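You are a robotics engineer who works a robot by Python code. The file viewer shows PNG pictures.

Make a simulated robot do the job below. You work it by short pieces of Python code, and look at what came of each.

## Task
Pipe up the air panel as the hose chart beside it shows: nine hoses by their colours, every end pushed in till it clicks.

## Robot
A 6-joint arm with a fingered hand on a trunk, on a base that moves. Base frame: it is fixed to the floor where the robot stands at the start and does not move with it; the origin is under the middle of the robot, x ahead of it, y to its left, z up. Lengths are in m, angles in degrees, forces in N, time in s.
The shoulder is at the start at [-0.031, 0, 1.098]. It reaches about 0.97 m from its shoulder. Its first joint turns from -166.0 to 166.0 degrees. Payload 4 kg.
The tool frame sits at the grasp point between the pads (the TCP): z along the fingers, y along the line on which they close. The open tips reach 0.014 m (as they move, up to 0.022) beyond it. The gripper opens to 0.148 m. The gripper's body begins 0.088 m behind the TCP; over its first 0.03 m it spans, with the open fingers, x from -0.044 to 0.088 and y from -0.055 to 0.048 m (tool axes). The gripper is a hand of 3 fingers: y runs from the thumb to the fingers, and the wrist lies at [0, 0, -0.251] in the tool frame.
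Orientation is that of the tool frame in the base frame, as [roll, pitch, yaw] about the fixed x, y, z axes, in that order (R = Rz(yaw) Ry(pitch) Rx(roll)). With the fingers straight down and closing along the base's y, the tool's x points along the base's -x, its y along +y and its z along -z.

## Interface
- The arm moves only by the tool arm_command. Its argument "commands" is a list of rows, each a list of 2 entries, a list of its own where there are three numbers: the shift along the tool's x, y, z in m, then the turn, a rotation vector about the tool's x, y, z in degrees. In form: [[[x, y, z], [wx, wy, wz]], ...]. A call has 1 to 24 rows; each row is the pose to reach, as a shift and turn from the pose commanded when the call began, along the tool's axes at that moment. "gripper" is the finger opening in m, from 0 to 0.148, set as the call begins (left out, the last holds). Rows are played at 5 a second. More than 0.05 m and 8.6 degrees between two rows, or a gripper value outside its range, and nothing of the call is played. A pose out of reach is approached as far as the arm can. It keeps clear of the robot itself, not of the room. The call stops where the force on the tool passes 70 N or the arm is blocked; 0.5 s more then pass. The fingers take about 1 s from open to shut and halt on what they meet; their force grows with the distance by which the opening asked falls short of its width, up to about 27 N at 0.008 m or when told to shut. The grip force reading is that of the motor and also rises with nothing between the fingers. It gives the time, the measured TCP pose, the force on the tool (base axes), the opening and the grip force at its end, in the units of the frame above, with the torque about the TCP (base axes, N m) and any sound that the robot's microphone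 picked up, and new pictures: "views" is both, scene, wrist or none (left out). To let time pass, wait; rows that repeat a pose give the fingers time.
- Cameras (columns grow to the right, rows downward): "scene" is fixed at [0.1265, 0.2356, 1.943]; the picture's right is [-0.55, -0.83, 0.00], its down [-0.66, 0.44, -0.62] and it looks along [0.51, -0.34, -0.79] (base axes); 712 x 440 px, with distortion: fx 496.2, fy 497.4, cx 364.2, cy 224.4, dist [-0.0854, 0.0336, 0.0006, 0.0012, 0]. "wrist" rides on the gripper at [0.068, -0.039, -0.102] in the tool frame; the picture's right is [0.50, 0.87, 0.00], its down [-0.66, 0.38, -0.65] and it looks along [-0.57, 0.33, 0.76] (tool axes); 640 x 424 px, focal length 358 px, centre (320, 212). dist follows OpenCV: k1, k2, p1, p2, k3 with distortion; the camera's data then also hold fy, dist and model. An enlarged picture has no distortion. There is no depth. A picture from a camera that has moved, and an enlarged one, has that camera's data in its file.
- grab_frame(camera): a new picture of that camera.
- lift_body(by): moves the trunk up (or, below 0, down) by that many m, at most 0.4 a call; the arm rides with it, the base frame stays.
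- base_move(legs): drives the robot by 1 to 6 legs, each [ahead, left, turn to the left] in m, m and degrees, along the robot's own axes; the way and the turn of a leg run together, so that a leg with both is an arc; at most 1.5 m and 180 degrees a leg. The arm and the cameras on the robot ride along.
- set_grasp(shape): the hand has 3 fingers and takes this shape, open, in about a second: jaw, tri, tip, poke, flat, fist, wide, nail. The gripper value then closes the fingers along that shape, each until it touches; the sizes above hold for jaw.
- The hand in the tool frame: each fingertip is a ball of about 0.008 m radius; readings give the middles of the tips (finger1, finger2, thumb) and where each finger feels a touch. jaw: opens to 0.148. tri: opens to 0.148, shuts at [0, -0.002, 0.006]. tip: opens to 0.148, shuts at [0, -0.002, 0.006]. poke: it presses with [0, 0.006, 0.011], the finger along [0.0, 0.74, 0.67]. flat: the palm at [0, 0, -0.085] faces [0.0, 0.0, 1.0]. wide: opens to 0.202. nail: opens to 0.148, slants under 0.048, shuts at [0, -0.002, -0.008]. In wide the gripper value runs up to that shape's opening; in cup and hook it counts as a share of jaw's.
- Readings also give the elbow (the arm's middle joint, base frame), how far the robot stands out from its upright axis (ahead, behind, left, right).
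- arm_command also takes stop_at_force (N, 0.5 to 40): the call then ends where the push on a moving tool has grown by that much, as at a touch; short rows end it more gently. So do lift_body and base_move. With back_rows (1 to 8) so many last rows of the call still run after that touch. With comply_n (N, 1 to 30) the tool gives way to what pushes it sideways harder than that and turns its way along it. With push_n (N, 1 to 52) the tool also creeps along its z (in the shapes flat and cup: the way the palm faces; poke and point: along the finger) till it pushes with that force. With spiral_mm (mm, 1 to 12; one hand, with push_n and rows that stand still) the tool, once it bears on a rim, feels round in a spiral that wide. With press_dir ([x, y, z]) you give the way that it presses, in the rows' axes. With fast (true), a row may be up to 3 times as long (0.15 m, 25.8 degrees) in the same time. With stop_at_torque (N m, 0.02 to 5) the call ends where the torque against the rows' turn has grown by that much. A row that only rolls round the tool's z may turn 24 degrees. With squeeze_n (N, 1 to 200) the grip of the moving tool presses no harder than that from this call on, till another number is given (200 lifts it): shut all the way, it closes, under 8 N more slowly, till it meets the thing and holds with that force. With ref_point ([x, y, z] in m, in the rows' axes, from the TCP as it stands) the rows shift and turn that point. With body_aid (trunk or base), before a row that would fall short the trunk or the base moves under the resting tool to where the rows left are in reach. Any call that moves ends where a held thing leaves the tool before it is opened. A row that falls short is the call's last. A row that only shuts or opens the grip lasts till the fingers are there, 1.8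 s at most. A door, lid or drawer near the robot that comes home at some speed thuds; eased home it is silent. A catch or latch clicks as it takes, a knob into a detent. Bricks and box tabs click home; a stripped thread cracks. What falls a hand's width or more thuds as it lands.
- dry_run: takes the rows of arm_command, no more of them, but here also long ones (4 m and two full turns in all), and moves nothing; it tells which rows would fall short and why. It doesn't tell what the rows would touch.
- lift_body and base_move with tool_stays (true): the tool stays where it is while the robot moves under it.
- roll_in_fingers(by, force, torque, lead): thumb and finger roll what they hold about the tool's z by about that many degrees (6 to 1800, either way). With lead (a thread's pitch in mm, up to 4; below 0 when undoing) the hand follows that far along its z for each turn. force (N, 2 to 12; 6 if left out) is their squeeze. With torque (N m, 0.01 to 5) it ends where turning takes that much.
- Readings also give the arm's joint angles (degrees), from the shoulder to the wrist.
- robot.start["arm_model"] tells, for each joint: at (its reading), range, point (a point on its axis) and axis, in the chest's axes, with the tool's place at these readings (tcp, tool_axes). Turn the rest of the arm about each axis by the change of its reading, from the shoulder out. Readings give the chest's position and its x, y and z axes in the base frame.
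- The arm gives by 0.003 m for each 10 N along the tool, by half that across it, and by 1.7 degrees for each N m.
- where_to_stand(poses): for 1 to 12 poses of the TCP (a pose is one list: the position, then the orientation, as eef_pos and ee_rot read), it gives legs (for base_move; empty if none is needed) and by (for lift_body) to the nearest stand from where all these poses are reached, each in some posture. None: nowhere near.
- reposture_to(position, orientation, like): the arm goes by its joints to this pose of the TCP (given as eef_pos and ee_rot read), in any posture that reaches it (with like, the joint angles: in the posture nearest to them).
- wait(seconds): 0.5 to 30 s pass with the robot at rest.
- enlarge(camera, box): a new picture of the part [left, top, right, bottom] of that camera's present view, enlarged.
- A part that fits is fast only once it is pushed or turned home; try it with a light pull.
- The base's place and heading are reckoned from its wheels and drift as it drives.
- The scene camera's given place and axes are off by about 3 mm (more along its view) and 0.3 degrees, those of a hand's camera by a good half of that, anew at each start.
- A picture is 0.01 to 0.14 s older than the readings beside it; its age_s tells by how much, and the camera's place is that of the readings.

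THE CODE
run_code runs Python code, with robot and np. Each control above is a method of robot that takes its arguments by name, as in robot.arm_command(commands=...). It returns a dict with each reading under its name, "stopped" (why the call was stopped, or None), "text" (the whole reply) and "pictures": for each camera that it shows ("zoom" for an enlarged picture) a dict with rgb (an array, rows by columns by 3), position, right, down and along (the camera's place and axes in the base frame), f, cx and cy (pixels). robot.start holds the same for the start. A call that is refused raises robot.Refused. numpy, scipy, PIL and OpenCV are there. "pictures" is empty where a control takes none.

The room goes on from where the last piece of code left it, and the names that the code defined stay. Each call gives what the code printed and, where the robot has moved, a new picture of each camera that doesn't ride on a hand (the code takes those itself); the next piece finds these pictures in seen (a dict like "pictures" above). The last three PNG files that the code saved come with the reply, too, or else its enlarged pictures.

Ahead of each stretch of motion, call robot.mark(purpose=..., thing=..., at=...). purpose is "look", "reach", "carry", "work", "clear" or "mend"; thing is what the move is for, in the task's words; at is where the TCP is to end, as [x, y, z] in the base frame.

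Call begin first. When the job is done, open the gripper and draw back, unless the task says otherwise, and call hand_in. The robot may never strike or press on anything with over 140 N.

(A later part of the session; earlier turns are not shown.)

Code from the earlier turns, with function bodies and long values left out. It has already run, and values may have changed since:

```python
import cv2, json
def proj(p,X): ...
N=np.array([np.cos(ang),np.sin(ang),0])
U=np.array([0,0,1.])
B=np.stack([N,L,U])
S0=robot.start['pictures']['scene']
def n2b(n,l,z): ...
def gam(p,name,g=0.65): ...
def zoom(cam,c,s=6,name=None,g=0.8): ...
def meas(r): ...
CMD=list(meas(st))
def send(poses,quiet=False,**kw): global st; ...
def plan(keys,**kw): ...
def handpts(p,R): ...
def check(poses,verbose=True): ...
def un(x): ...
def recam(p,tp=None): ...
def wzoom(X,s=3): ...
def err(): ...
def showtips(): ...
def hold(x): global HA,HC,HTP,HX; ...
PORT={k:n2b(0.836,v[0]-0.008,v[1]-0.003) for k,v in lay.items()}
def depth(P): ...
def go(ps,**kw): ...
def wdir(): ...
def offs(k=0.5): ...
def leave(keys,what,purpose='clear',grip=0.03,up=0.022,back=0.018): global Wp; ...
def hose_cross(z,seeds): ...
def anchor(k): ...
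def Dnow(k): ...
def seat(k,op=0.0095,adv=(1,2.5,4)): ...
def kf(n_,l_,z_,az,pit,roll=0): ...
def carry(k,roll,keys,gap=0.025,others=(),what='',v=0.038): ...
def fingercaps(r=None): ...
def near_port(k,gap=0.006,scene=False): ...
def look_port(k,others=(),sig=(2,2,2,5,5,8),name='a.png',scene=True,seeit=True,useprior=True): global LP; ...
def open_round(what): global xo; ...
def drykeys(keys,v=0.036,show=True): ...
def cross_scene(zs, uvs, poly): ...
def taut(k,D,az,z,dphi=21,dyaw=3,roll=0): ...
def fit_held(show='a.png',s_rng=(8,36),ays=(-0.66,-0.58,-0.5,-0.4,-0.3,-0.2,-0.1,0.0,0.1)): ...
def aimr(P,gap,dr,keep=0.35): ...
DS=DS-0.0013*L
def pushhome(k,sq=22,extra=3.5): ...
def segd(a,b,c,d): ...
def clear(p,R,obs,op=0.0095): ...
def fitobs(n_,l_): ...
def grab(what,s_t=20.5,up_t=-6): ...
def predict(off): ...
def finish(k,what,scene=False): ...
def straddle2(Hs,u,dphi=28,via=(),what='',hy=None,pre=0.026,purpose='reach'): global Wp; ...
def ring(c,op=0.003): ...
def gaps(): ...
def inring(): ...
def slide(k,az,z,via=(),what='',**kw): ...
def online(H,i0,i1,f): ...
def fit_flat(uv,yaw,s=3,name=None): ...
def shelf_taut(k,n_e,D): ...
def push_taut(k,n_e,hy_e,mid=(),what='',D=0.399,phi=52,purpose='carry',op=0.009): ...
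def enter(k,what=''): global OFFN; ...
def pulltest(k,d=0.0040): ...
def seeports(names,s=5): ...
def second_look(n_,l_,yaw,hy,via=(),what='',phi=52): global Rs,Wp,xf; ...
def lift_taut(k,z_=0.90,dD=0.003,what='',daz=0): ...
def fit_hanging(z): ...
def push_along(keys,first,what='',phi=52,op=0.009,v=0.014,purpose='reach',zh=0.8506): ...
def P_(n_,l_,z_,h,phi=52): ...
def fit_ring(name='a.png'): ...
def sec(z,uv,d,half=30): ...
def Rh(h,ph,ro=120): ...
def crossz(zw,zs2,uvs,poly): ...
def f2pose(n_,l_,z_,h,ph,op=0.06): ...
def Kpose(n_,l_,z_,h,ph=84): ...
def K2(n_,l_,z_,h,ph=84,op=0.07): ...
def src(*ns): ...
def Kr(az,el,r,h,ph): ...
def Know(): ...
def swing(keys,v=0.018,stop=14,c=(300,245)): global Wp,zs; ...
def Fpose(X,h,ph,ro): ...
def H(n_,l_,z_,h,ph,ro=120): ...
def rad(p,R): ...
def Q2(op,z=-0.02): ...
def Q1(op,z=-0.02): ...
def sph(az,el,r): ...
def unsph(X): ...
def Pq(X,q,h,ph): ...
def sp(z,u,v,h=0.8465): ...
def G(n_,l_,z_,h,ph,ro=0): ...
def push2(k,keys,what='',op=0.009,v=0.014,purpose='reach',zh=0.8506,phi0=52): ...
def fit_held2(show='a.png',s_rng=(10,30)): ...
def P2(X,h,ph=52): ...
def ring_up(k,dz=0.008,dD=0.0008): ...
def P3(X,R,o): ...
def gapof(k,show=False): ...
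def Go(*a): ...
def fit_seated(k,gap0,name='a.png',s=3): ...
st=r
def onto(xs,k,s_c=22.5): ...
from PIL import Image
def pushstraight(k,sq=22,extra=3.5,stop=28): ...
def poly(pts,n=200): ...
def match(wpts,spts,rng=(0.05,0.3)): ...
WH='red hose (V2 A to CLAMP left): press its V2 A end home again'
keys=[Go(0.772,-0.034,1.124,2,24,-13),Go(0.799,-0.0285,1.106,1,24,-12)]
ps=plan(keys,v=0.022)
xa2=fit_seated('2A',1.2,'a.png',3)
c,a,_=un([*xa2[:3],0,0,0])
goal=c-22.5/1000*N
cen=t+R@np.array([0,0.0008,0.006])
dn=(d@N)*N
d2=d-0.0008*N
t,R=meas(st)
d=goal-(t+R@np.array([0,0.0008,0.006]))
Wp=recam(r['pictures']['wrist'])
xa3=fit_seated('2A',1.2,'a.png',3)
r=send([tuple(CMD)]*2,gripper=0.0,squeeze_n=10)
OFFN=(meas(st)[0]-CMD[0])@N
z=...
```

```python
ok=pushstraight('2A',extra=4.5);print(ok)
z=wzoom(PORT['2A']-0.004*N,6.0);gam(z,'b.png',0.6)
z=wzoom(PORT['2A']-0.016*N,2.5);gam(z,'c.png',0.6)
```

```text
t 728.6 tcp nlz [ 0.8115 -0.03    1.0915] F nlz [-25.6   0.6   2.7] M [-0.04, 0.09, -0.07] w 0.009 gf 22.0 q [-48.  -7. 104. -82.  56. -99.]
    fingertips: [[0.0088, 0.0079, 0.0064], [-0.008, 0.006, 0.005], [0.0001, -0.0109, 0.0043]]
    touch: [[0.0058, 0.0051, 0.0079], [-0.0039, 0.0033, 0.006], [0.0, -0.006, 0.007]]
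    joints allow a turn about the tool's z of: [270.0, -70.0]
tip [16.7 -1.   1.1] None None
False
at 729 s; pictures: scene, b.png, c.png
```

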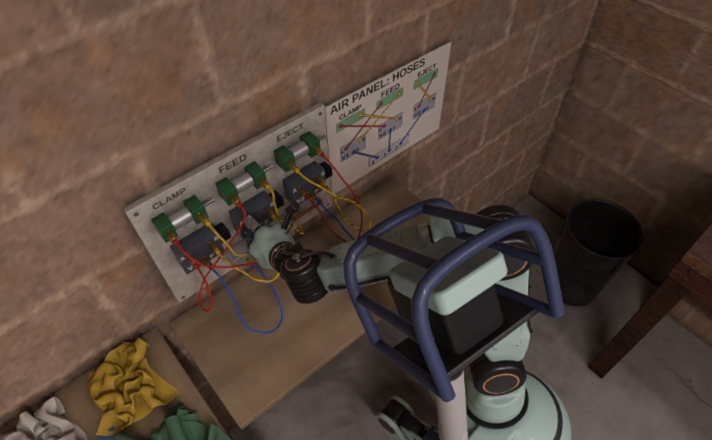

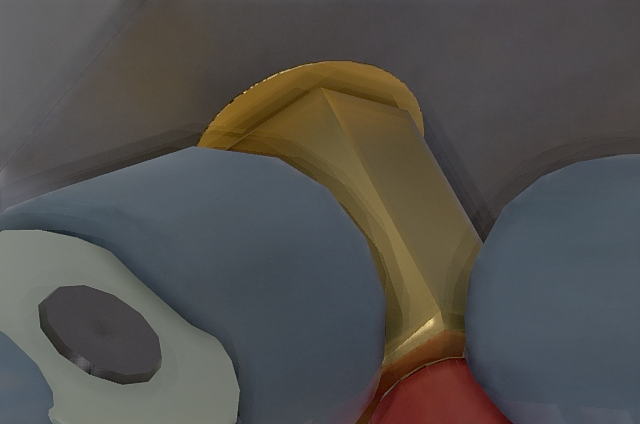

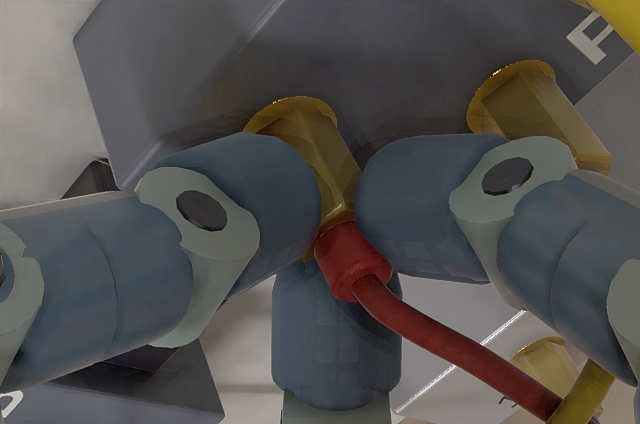

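```python
z=wzoom(PORT['2P']-0.004*N,6.0);gam(z,'a.png',0.6)
print(st['text'])
```

```text
clock: 728.6
eef_pos: [0.8089, 0.071, 1.0915]
ee_rot: [-114.0, -12.1, -81.9]
ft_force: [-25.5, -2.6, 2.7]
moment: [-0.04, 0.09, -0.07]
gripper_width: 0.009
grasp_force: 22.0
shape: jaw
fingertips: [[0.0088, 0.0079, 0.0064], [-0.008, 0.006, 0.005], [0.0001, -0.0109, 0.0043]]
touch: [[0.0058, 0.0051, 0.0079], [-0.0039, 0.0033, 0.006], [0.0, -0.006, 0.007]]
joint angles: [-48.1, -6.9, 0.0, 103.8, -82.5, 56.2, -99.4]
elbow: [0.4175, -0.2359, 1.2511]
joints allow a turn about the tool's z of: [270.0, -70.0]
trunk travel left (down, up): [-0.039, 0.278]
robot x, y, heading: [0.3478, -0.2451, 12.4]
stands out: [0.535, 0.314, 0.351, 0.26]
chest position: [0.3015, -0.2585, 0.8896]
chest axes: [[0.9498, 0.2047, -0.2365], [-0.2107, 0.9775, -0.0002], [0.2311, 0.05, 0.9716]]
stops so far: 1
at 729 s; pictures: a.png
```

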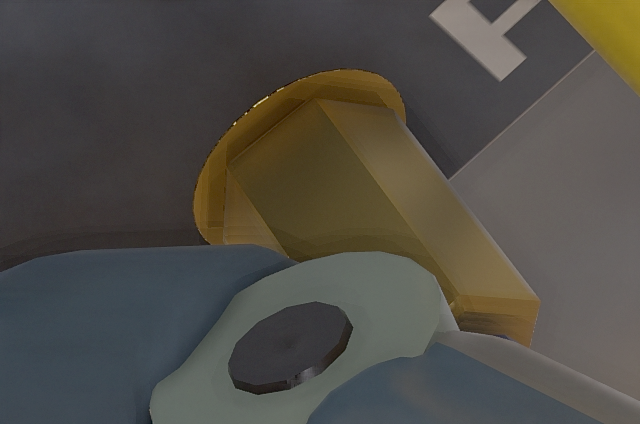

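```python
robot.mark(purpose='work',thing=WH,at=(meas(st)[0]+0.0005*N).tolist())
p0,Rr=CMD[0].copy(),CMD[1].copy()
r=send([(p0+x/1000*N+x/3*0.0004*U,Rr) for x in (1.5,3,3)],stop_at_force=12,squeeze_n=26,gripper=0.0);print('tip',depth(PORT['2A']),r.get('heard'),r['stopped'])
z=wzoom(PORT['2A']-0.004*N,6.0);gam(z,'a.png',0.6)
```

```text
t 729.4 tcp nlz [ 0.8124 -0.0288  1.0909] F nlz [-30.8  -0.8   0.9] M [-0.03, 0.17, -0.1] w 0.0094 gf 26.0 q [ -48.   -7.  103.  -82.   56. -100.]
    fingertips: [[0.0086, 0.0097, 0.006], [-0.0079, 0.0071, 0.005], [0.0001, -0.0097, 0.0041]]
    touch: [[0.0063, 0.006, 0.007], [-0.0037, 0.0033, 0.0063], [-0.0003, -0.0065, 0.0067]]
    joints allow a turn about the tool's z of: [270.0, -70.0]
tip [17.6  0.2  0.3] None None
at 729 s; pictures: scene, a.png
```

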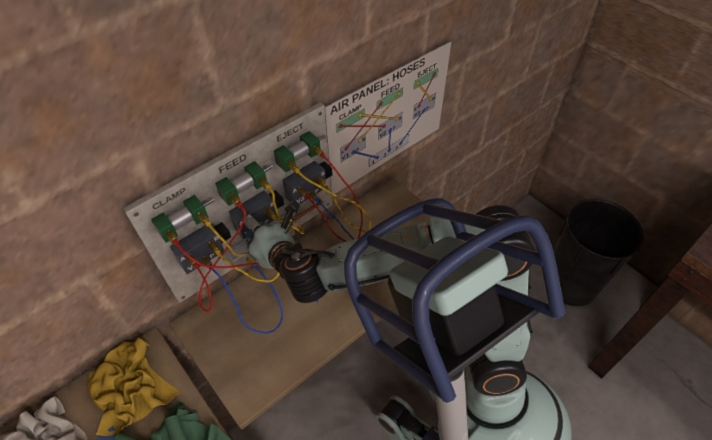

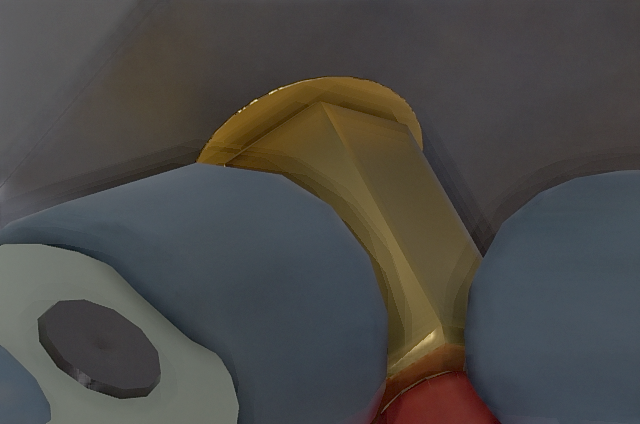

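```python
pulltest('2A')
z=wzoom(PORT['2A']-0.004*N,6.0);gam(z,'b.png',0.6)
print(err())
```

```text
pull: F [2.5 0.4 4.6] tip [15.8 -1.3 -0.1] None
meas-cmd mm [ 6.5 -1.5 -2.9] deg [-0.09 -0.39 -0.15]
at 731 s; pictures: scene, a.png, b.png
```

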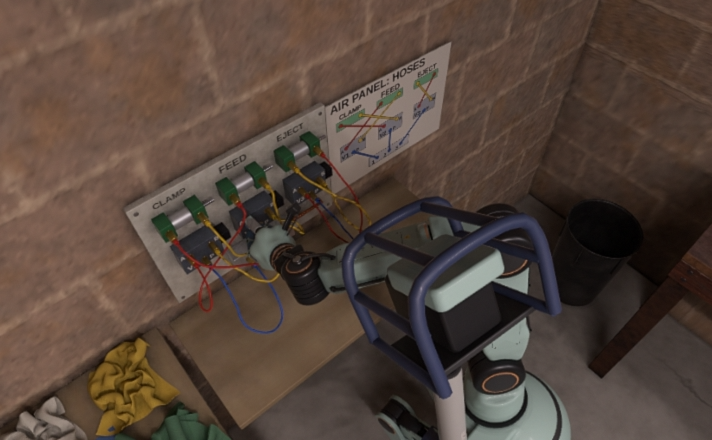

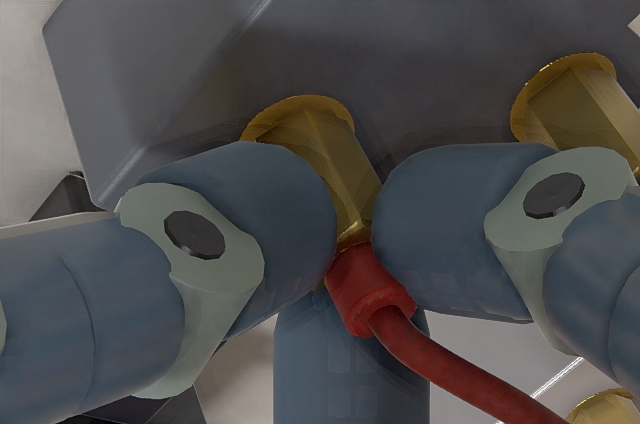

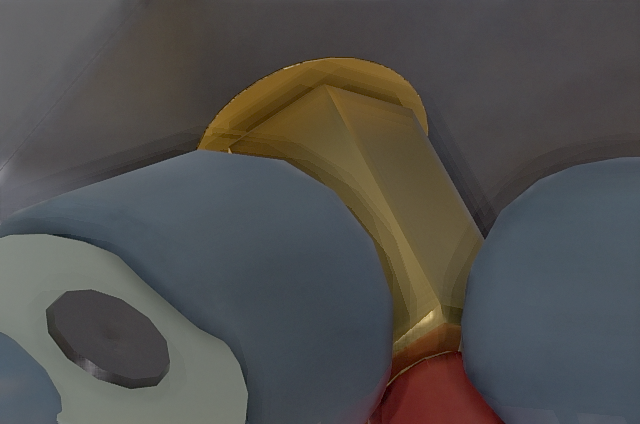

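```python
r=send([(CMD[0]-0.002*N+0.0012*U,CMD[1])]*2,quiet=True);F=B@np.array(r.get('mean force',r['ft_force']))
print('F',np.round(F,1),'tip',depth(PORT['2A']),r.get('heard'),r['stopped'])
z=wzoom(PORT['2A']-0.004*N,6.0);gam(z,'b.png',0.6)
```

```text
F [ 5.5 -1.2  1.5] tip [15.7 -1.3  0.1] None None
at 731 s; pictures: scene, b.png
```

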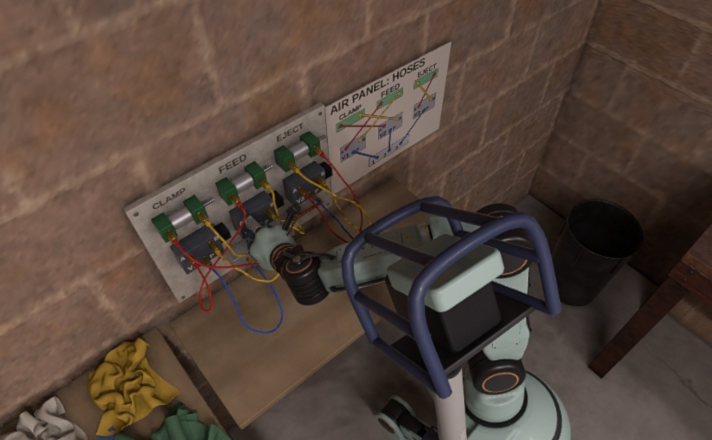

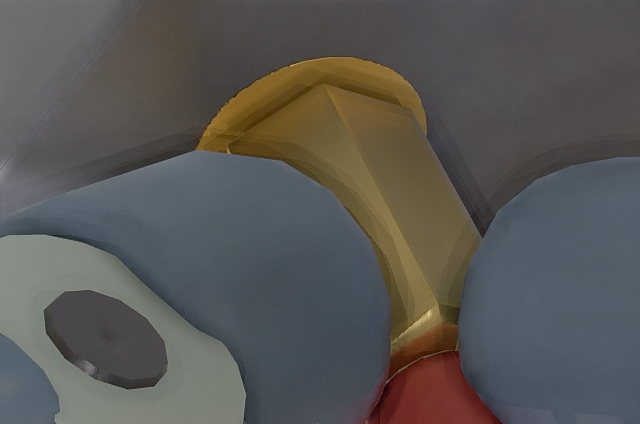

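```python
k_a=[G(0.765,-0.034,1.127,2,24,-13),G(0.728,-0.052,1.152,7,24,-12)]
for fin in [G(0.68,-0.14,1.21,12,20,-8),G(0.66,-0.15,1.22,14,20,-8),G(0.65,-0.17,1.225,14,18,-8),G(0.66,-0.10,1.22,18,18,-8)]:
    drykeys([(CMD[0]-0.012*N+0.014*wdir(),CMD[1])]+k_a+[fin])
r=leave(k_a,WH,grip=0.028,up=0.014,back=0.010)
showtips()
xa=fit_seated('2A',0,'a.png',6)
print(gapof('2A')[:3],gapof('2B')[:3])
```

```text
8 [ -62.  -40.  115.  -74.   61. -120.] minJ1 -63 maxJ6 64 every row is in reach
9 [ -69.  -43.  115.  -75.   67. -122.] minJ1 -69 maxJ6 67 every row is in reach
9 [ -73.  -47.  117.  -78.   70. -123.] minJ1 -73 maxJ6 70 every row is in reach
8 [ -72.  -39.  115.  -78.   64. -119.] minJ1 -72 maxJ6 64 every row is in reach
rows 6 qend [ -60.  -21.  109.  -79.   64. -109.] margin [104.  63.  38.  80.  50.  63.] min|J6| 57 max step [3. 4. 2. 1. 3. 3.] err 0.0 body max n 0.741 min z 1.086
t 734.2 tcp nlz [ 0.7302 -0.0527  1.148 ] F nlz [-0.4 -0.  -0.3] M [-0.03, 0.0, 0.01] w 0.0277 gf 0.0 q [ -59.  -21.  110.  -79.   63. -108.]
    fingertips: [[0.0204, 0.0113, 0.0067], [-0.0198, 0.0113, 0.0059], [0.0001, -0.0227, 0.0053]]
    joints allow a turn about the tool's z of: [280.0, -60.0]
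meas-cmd mm [ 2.2 -0.7 -4. ] deg [ 0.01 -0.1  -0.21]
tips nlz mm [[734.4, -75.0, 1139.5], [729.0, -36.0, 1131.4], [743.7, -47.3, 1166.2]]
2A [ 836.6  -29.4 1086.6   -1.3    1.5   20.5] [0.5 0.2 0.4 0.2 0.4 1.2] 0.078
(np.float64(-0.0), np.float64(0.077), array([-0.2,  1.9])) (np.float64(-0.4), np.float64(0.102), array([ 0.5, -0.9]))
at 734 s; pictures: scene, w.png, a.png
```

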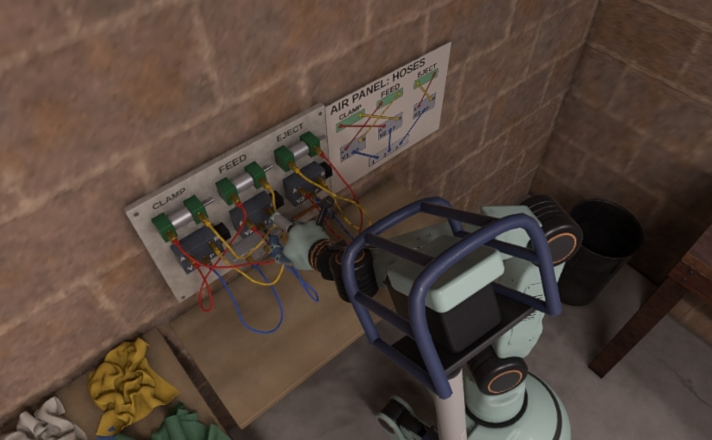

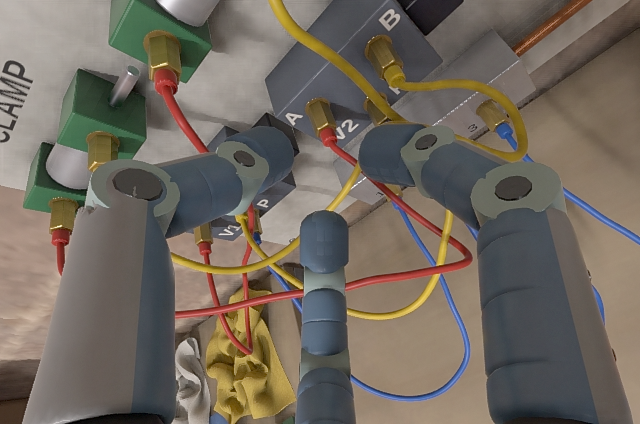

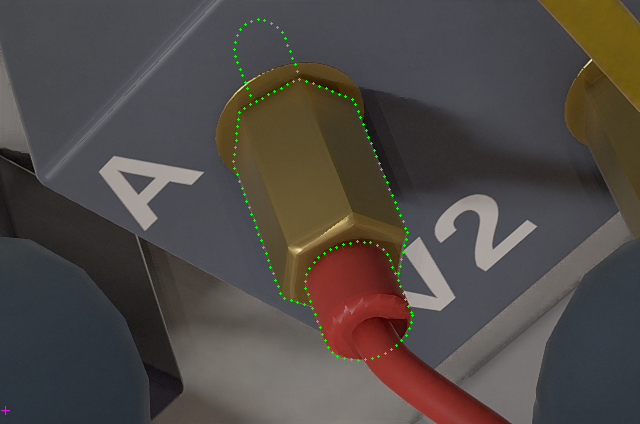

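```python
def tile(ims,name,cols=3,g=0.65):
    h,w=ims[0].shape[:2];rows=(len(ims)+cols-1)//cols;T=np.zeros((rows*h,cols*w,3),np.uint8)
    for i,im in enumerate(ims):
        im=cv2.resize(im,(w,h));T[i//cols*h:(i//cols+1)*h,i%cols*w:(i%cols+1)*w]=(255*(im/255.)**g).astype(np.uint8)
    Image.fromarray(T).save(name)
ims=[]
for k in ['2A','2B','FL','CR','CL','M3']:
    z=wzoom(PORT[k]-0.012*N,7);im=z['rgb'].copy();cv2.putText(im,k,(10,40),0,1.3,(255,255,255),2);ims.append(im)
tile(ims,'a.png')
```

```text
at 734 s; pictures: a.png
```

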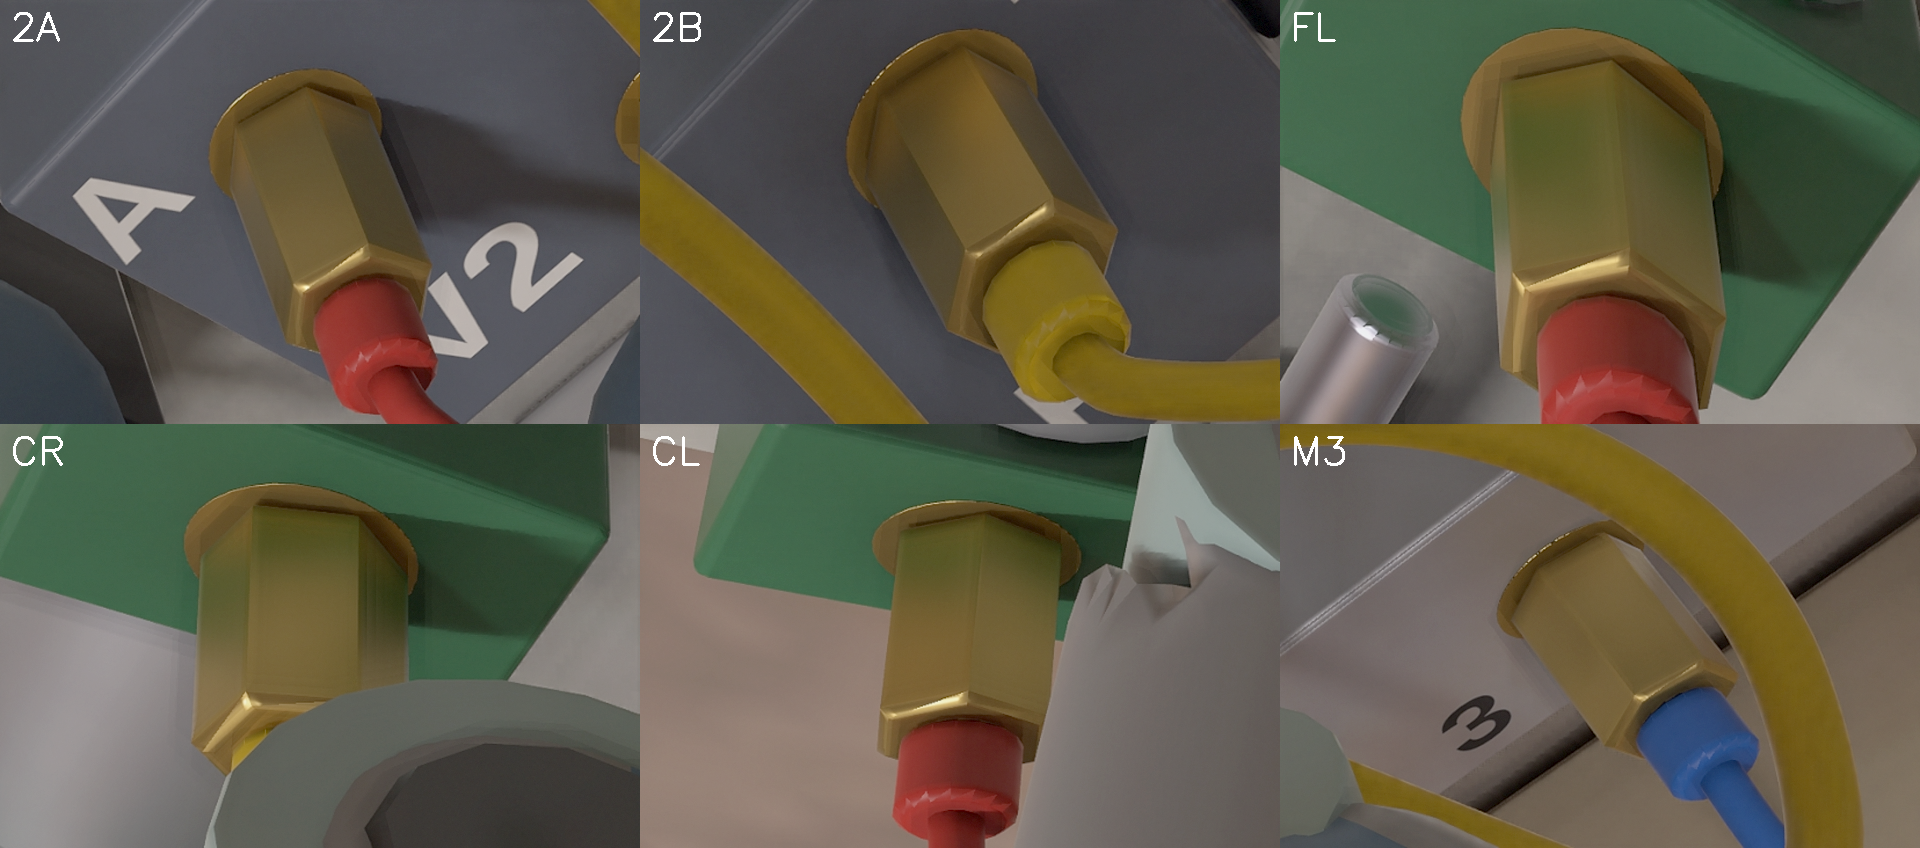

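```python
keys=[G(0.69,-0.10,1.195,11,22,-10),G(0.655,-0.16,1.225,14,19,-8)]
ps=plan(keys,v=0.036);check(ps)
robot.mark(purpose='clear',thing='air panel, all hoses in',at=keys[-1][0].tolist())
r=go(ps,gripper=0.07,squeeze_n=1.5,views='wrist');print(err());showtips()
Wp=recam(r['pictures']['wrist']);gam(Wp,'w.png',0.7)
ims=[];order=['CL','CR','FL','FR','EL','ER','1A','1B','2A','2B','3A','3B','1P','2P','3P','M1','M2','M3']
for k in order:
    try:
        g=gapof(k);print(k,g[0],g[1],g[2]);im=g[3]['rgb'];h,w=im.shape[:2];im=np.ascontiguousarray(im[:,w//2-h//2-30:w//2+h//2+30]);im=cv2.resize(im,(330,290));cv2.putText(im,k,(8,30),0,1.0,(255,255,255),2);ims.append(im)
    except Exception as e: print(k,e)
tile(ims,'a.png',6)
z=zoom('scene',proj(S0,n2b(0.78,-0.05,1.06)-DS),2.4);Image.fromarray((255*(z['rgb']/255.)**0.7).astype(np.uint8)).resize((1424,880),Image.LANCZOS).save('b.png')
```

```text
rows 6 qend [ -71.  -45.  116.  -76.   68. -123.] margin [93. 39. 31. 85. 47. 49.] min|J6| 63 max step [3. 6. 2. 1. 1. 4.] err 0.0 body max n 0.658 min z 1.154
t 735.9 tcp nlz [ 0.6589 -0.1576  1.2188] F nlz [ 0.  -0.4 -0.5] M [-0.02, 0.03, 0.02] w 0.0694 gf 0.1 q [ -68.  -45.  116.  -76.   66. -122.]
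    fingertips: [[0.0378, 0.021, 0.0058], [-0.0369, 0.0212, 0.0064], [-0.0001, -0.0434, 0.0058]]
    joints allow a turn about the tool's z of: [290.0, -50.0]
meas-cmd mm [ 3.9  2.4 -6.2] deg [ 0.02 -0.1  -0.12]
tips nlz mm [[667.3, -197.2, 1202.5], [650.1, -125.3, 1191.7], [676.6, -147.5, 1257.6]]
CL 0.18 0.046 [0.6 0.9]
CR 0.13 0.045 [0.9 1.4]
FL 0.2 0.043 [-0.8  1.2]
FR -0.74 0.045 [0.8 0.4]
EL 0.25 0.063 [-0.7  0.5]
ER -0.36 0.044 [0.2 1.4]
1A 0.15 0.102 [-0.   2.1]
1B 0.48 0.051 [ 0.1 -0.1]
2A -0.09 0.073 [-0.3  1.9]
2B -0.4 0.096 [0.1 1. ]
3A -0.08 0.038 [0.6 1.2]
3B -0.06 0.087 [0.9 1. ]
1P 1.02 0.113 [-0.2  0.3]
2P 0.27 0.066 [0.3 0.6]
3P 0.28 0.071 [0.7 1.6]
M1 -0.13 0.056 [ 0.9 -0.1]
M2 0.08 0.078 [0.2 0.9]
M3 0.17 0.07 [0.4 0.1]
at 736 s; pictures: scene, w.png, a.png, b.png
```

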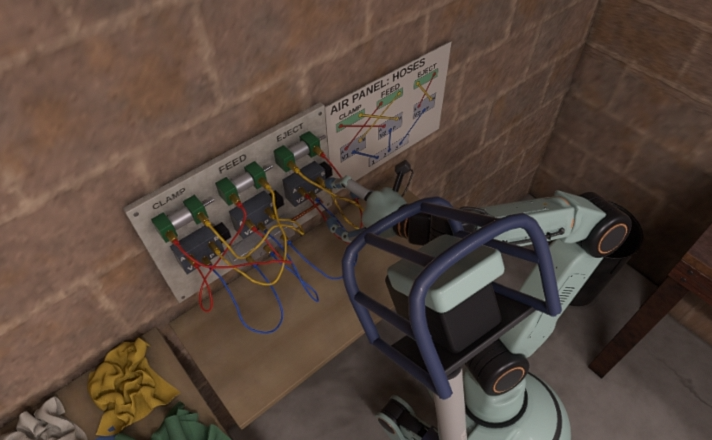

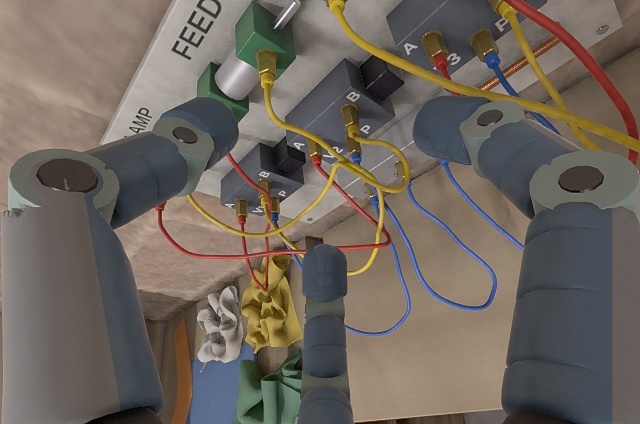

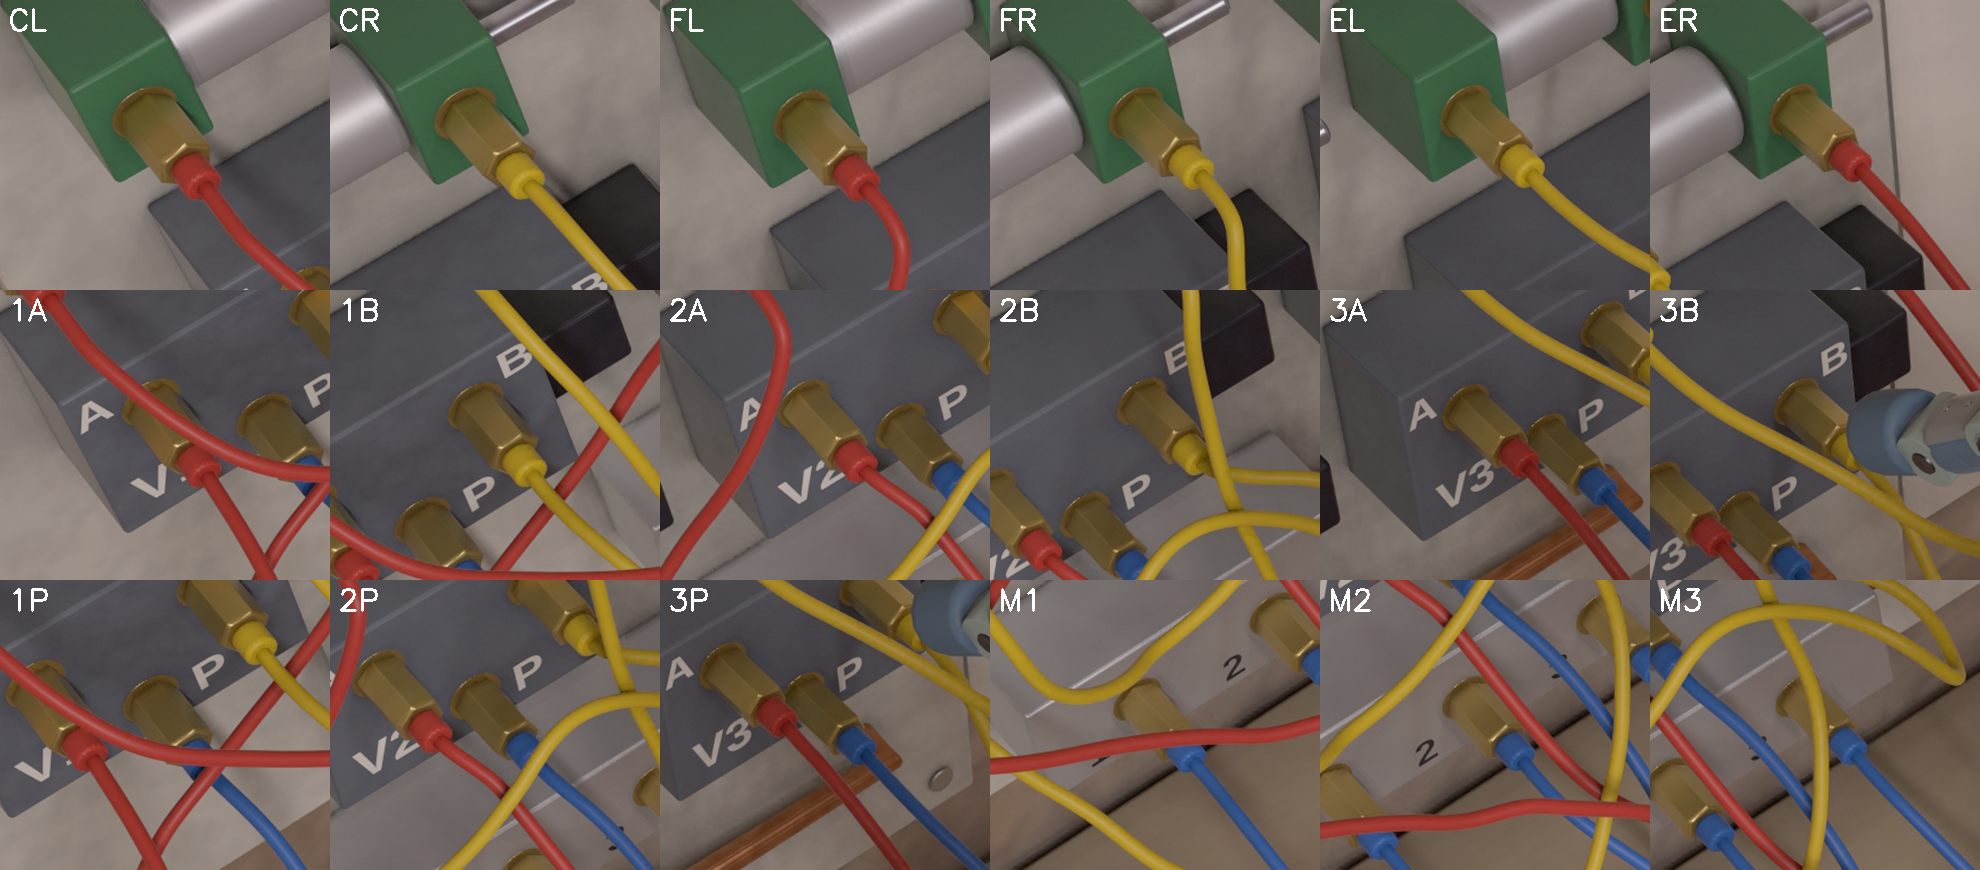

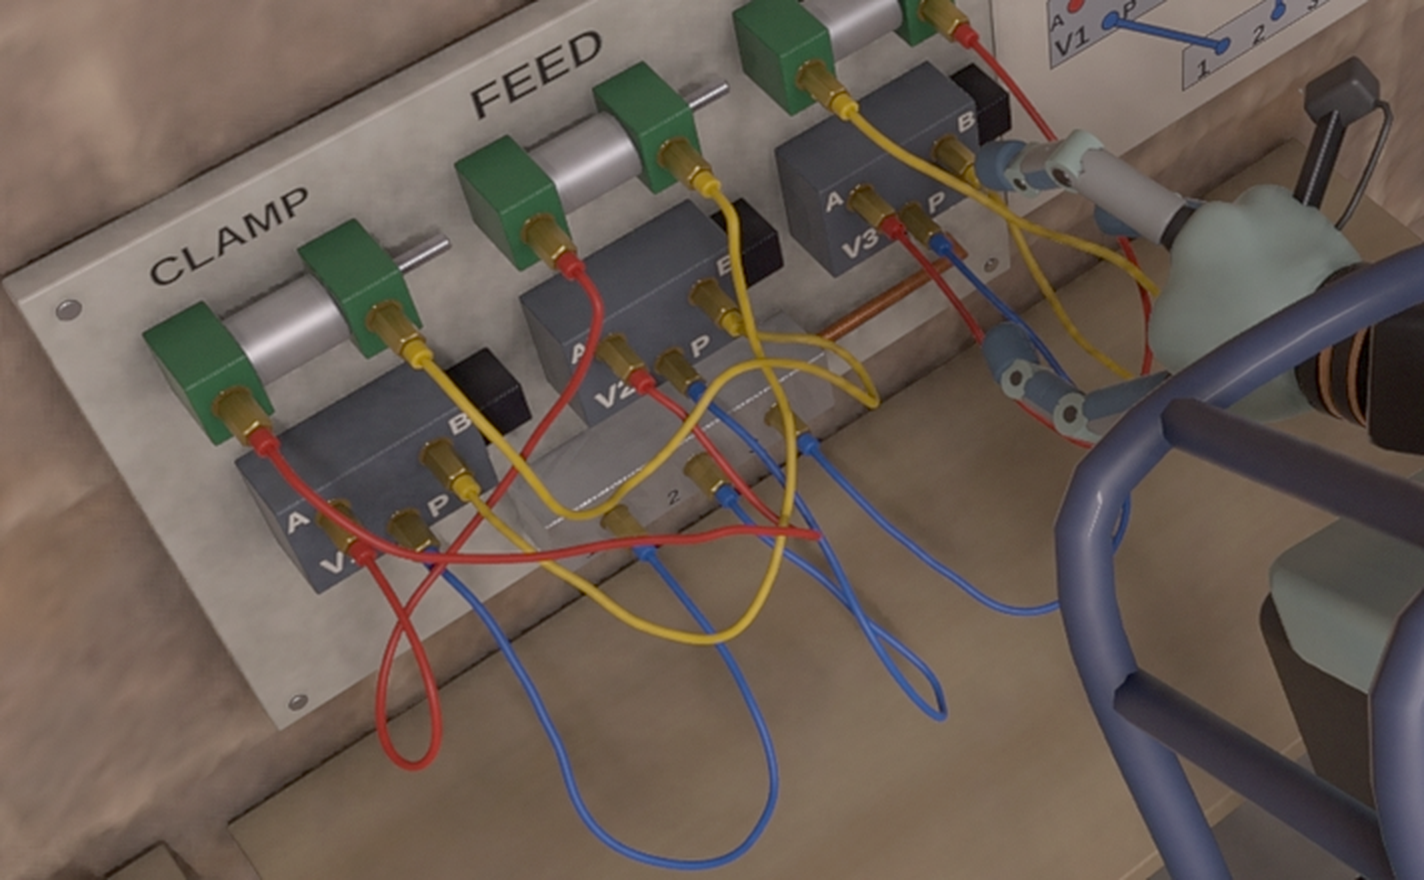

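```python
ims=[]
for k in ['1P','1A','1B','2P','3A','3P']:
    z=wzoom(PORT[k]-0.012*N,12 if k[0]!='3' else 8);im=z['rgb'].copy();cv2.putText(im,k,(10,40),0,1.3,(255,255,255),2);ims.append(im)
tile(ims,'a.png')
z=zoom('scene',proj(S0,PORT['1P']-DS-0.012*N),14);gam(z,'c.png',0.6)
Zs=zoom('scene',proj(S0,n2b(0.72,-0.2,1.12)-DS),4)
Image.fromarray((255*(Zs['rgb']/255.)**0.7).astype(np.uint8)).resize((Zs['rgb'].shape[1]*2,Zs['rgb'].shape[0]*2),Image.LANCZOS).save('b.png')
```

```text
at 736 s; pictures: a.png, c.png, b.png
```

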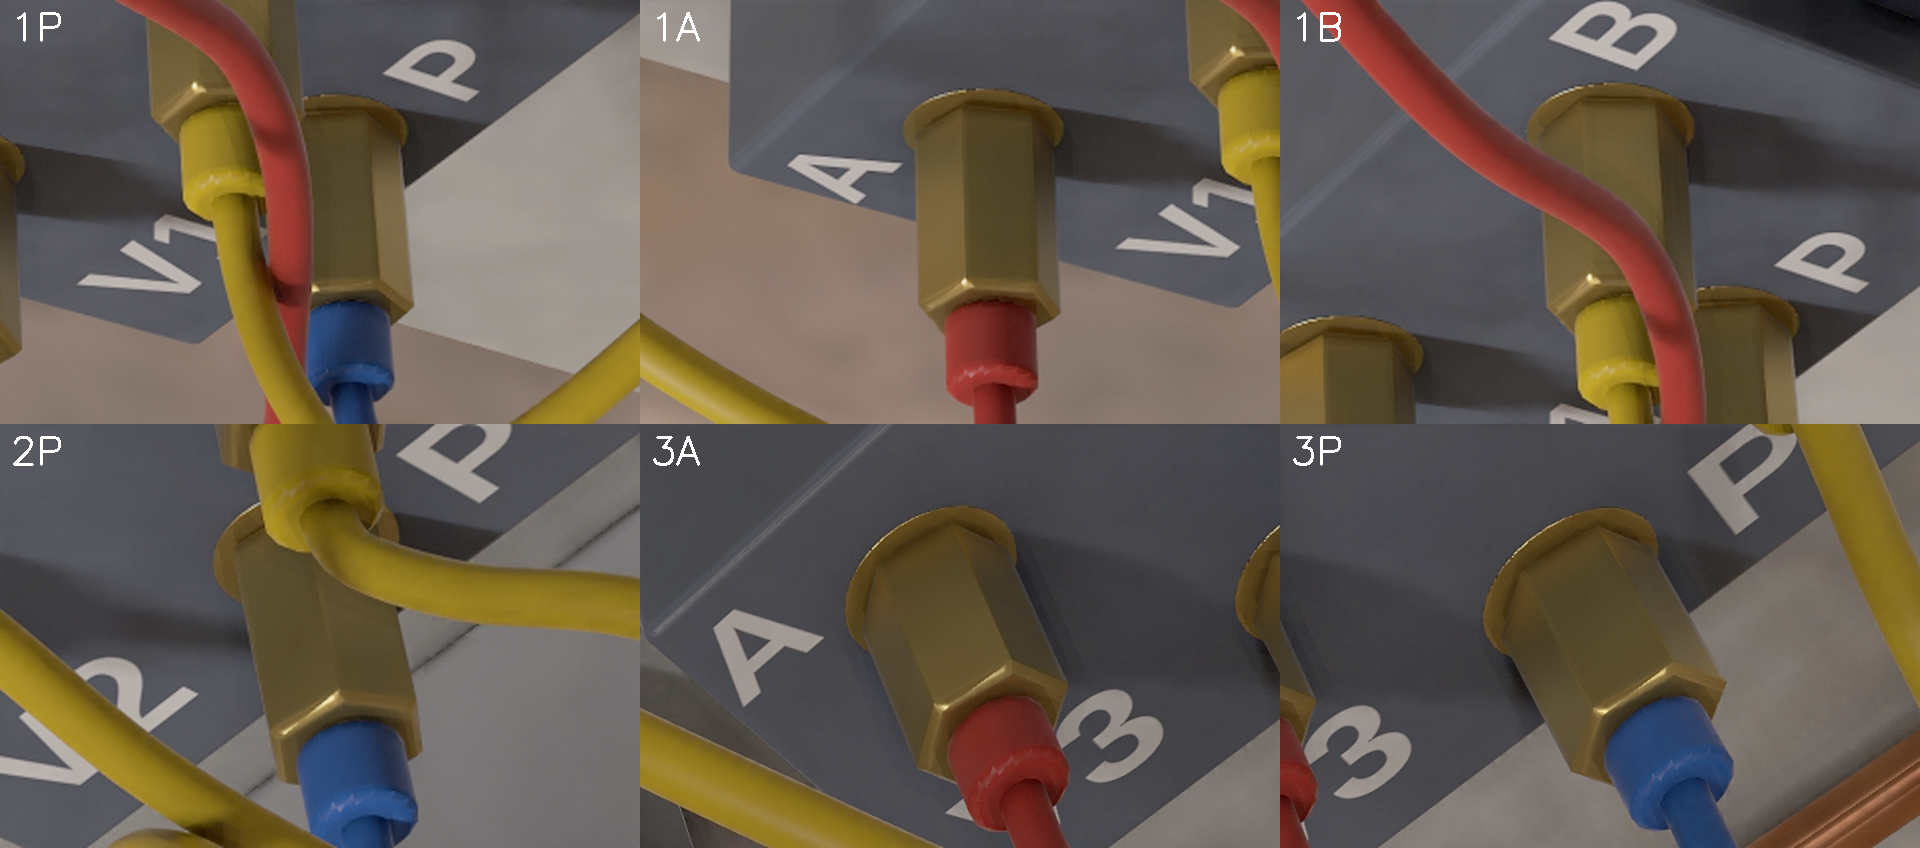

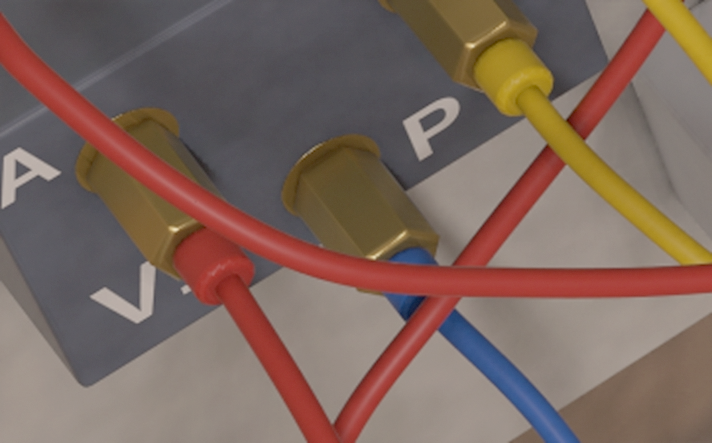

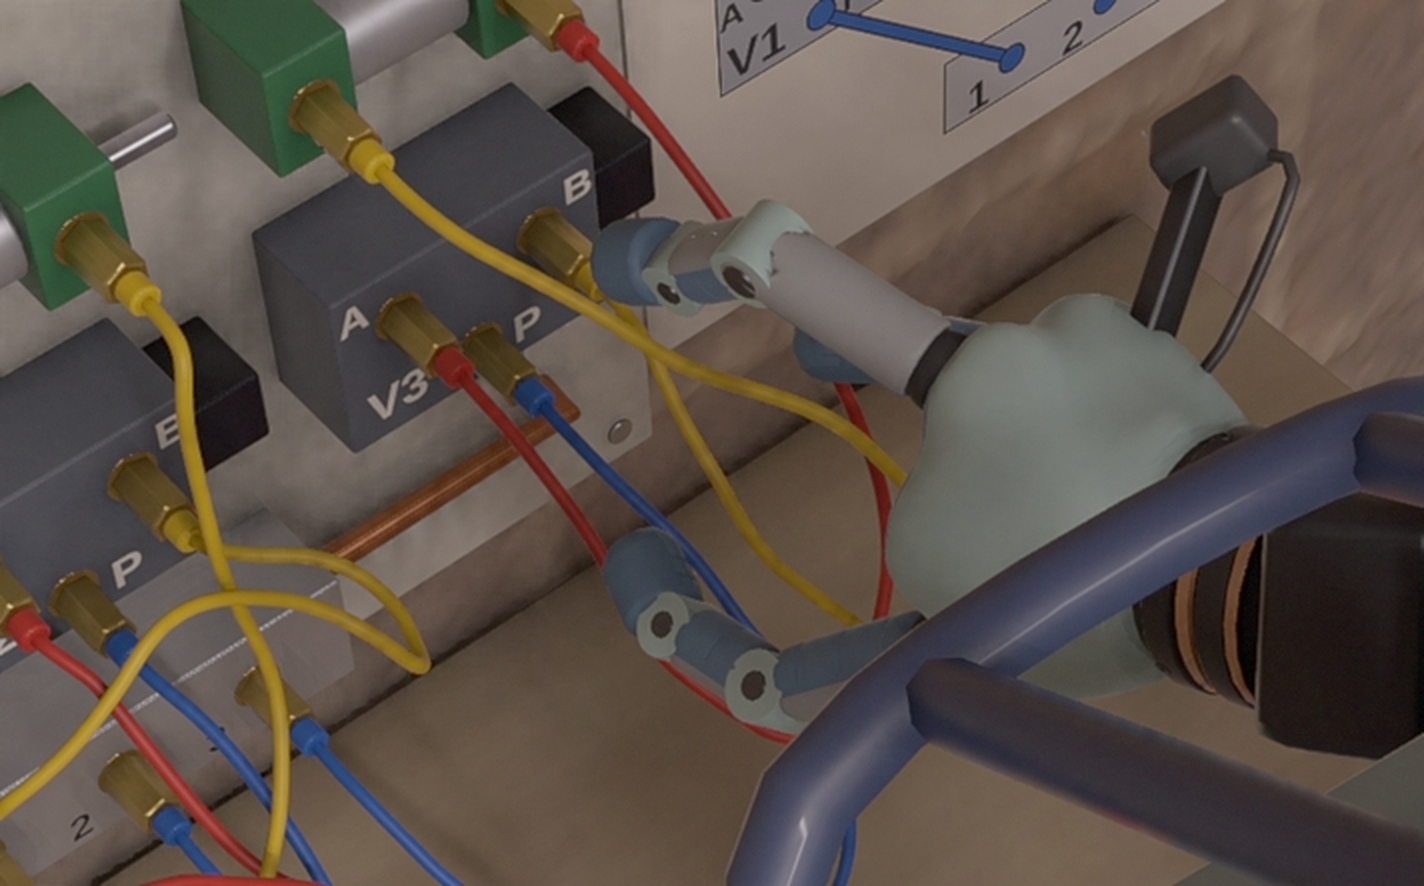

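```python
print('EL yellow')
Y=match([(2*u,2*v) for u,v in [(360,40),(400,64),(450,86),(510,103),(570,124),(610,140),(635,150)]],[(385,178),(440,226),(520,272),(600,320),(680,372),(780,400),(850,432),(903,478)])
print('ER red')
Rr_=match([(2*u,2*v) for u,v in [(530,12),(570,42),(605,80),(628,120),(635,155)]],[(595,55),(660,130),(720,210),(790,300),(845,390),(878,470),(888,540),(882,615)])
hp=handpts(*meas(st))
for nm,A in (('y',Y),('r',Rr_)):
    Xw=(A[:,:3]/1000)@B;print(nm,np.round(np.linalg.norm(Xw[:,None]-hp[None],axis=2).min(1),3))
for fin in [G(0.64,-0.17,1.30,14,15,-8),G(0.63,-0.2,1.30,12,12,-8),G(0.62,-0.2,1.31,14,10,-8),G(0.645,-0.16,1.32,16,14,-8)]:
    drykeys([fin])
```

```text
EL yellow
[720.  80.] [ 766.4 -165.5 1180.4    0.1]
[800. 128.] [ 741.7 -178.1 1169.6    0.3]
[900. 172.] [ 724.  -191.6 1152.7    0.2]
[1020.  206.] [ 699.9 -210.4 1146.4    0.3]
[1140.  248.] [ 683.4 -224.4 1133.     0.1]
[1220.  280.] [ 676.2 -232.7 1116.8    2.7]
[1270.  300.] [ 670.  -237.9 1110.4   19.9]
ER red
[1060.   24.] [ 733.  -233.9 1150.8    0.1]
[1140.   84.] [ 723.1 -240.1 1129.3    0.3]
[1210.  160.] [ 710.1 -243.6 1106.5    0.3]
[1256.  240.] [ 698.6 -243.3 1080.7    0.1]
[1270.  310.] [ 692.2 -238.6 1050.3    0.1]
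y [0.2   0.177 0.164 0.144 0.138 0.144 0.145]
r [0.173 0.176 0.178 0.187 0.204]
3 [ -98.  -43.  105.  -89.   91. -127.] minJ1 -98 maxJ6 91 would fall short: row 1, 2, 3 (row 1: the arm would meet the robot's body; short by 0.029 m and 1.0 degrees; the last pose is in reach with the trunk 
5 [-118.  -47.  109. -103.  109. -129.] minJ1 -118 maxJ6 109 would fall short: row 1, 2, 3, 4, 5 (row 1: the arm would meet the robot's body; short by 0.007 m and 1.0 degrees; another posture of the arm reaches 
5 [-137.  -47.  109. -114.  122. -136.] minJ1 -137 maxJ6 122 would fall short: row 1, 2, 3, 4, 5 (row 1: the arm would meet the robot's body; short by 0.009 m and 1.0 degrees; the last pose is in reach with the 
5 [ -96.  -41.  102.  -88.   87. -130.] minJ1 -96 maxJ6 87 would fall short: row 1, 2, 3, 4, 5 (row 1: the arm would meet the robot's body; short by 0.01 m and 1.0 degrees; the last pose is in reach with the t
at 736 s; pictures: scene
```

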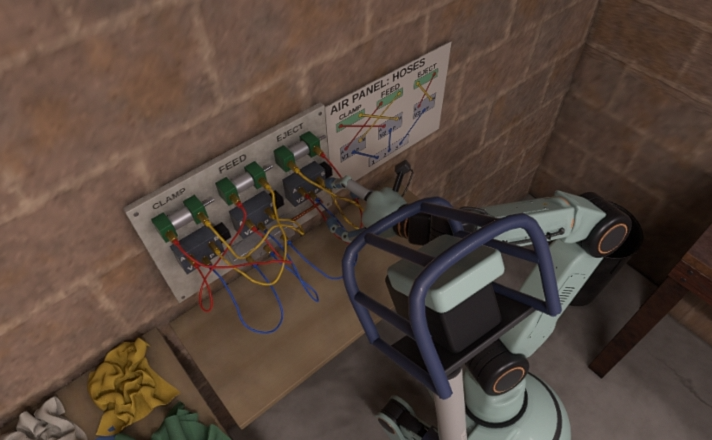

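```python
t=meas(st)[0]
robot.mark(purpose='clear',thing='air panel, all hoses in',at=(t+np.array([0,0,0.09])).tolist())
r=robot.lift_body(by=0.09);st=r;CMD[:]=meas(r);print(r['text']);showtips()
for k in order:
    g=gapof(k);print(k,g[0],g[1],end=' | ')
z=zoom('scene',(295,190),1.9);Image.fromarray((255*(z['rgb']/255.)**0.7).astype(np.uint8)).resize((1424,880),Image.LANCZOS).save('a.png')
z=zoom('scene',(388,110),3.4);Image.fromarray((255*(z['rgb']/255.)**0.7).astype(np.uint8)).resize((1424,880),Image.LANCZOS).save('b.png')
```

```text
clock: 737.5
eef_pos: [0.6732, -0.0766, 1.3096]
ee_rot: [-108.9, -8.0, -69.0]
ft_force: [0.4, -0.2, -0.5]
moment: [0.01, 0.05, -0.03]
gripper_width: 0.0694
grasp_force: 0.0
shape: jaw
fingertips: [[0.0378, 0.021, 0.0058], [-0.0369, 0.0212, 0.0064], [-0.0001, -0.0434, 0.0058]]
joint angles: [-49.2, -42.3, 0.0, 116.2, -65.0, 48.7, -128.4]
elbow: [0.2737, -0.4388, 1.305]
trunk travel left (down, up): [-0.129, 0.188]
robot x, y, heading: [0.348, -0.245, 12.3]
stands out: [0.383, 0.317, 0.35, 0.26]
chest position: [0.2872, -0.2605, 0.9846]
chest axes: [[0.957, 0.206, -0.2043], [-0.2104, 0.9776, 0.0001], [0.1998, 0.0429, 0.9789]]
stops so far: 1
tips nlz mm [[666.9, -199.2, 1293.3], [649.7, -127.3, 1282.5], [676.1, -149.6, 1348.4]]
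CL 0.11 0.046 | CR 0.17 0.047 | FL 0.13 0.046 | FR -0.6 0.044 | EL -0.0 0.058 | ER -0.07 0.041 | 1A 0.17 0.105 | 1B 0.42 0.049 | 2A -0.06 0.076 | 2B 0.11 0.1 | 3A -0.04 0.037 | 3B 0.0 0.065 | 1P 0.83 0.112 | 2P -0.17 0.088 | 3P 0.3 0.07 | M1 -0.14 0.07 | M2 0.03 0.074 | M3 0.27 0.063 |
at 738 s; pictures: scene, a.png, b.png
```

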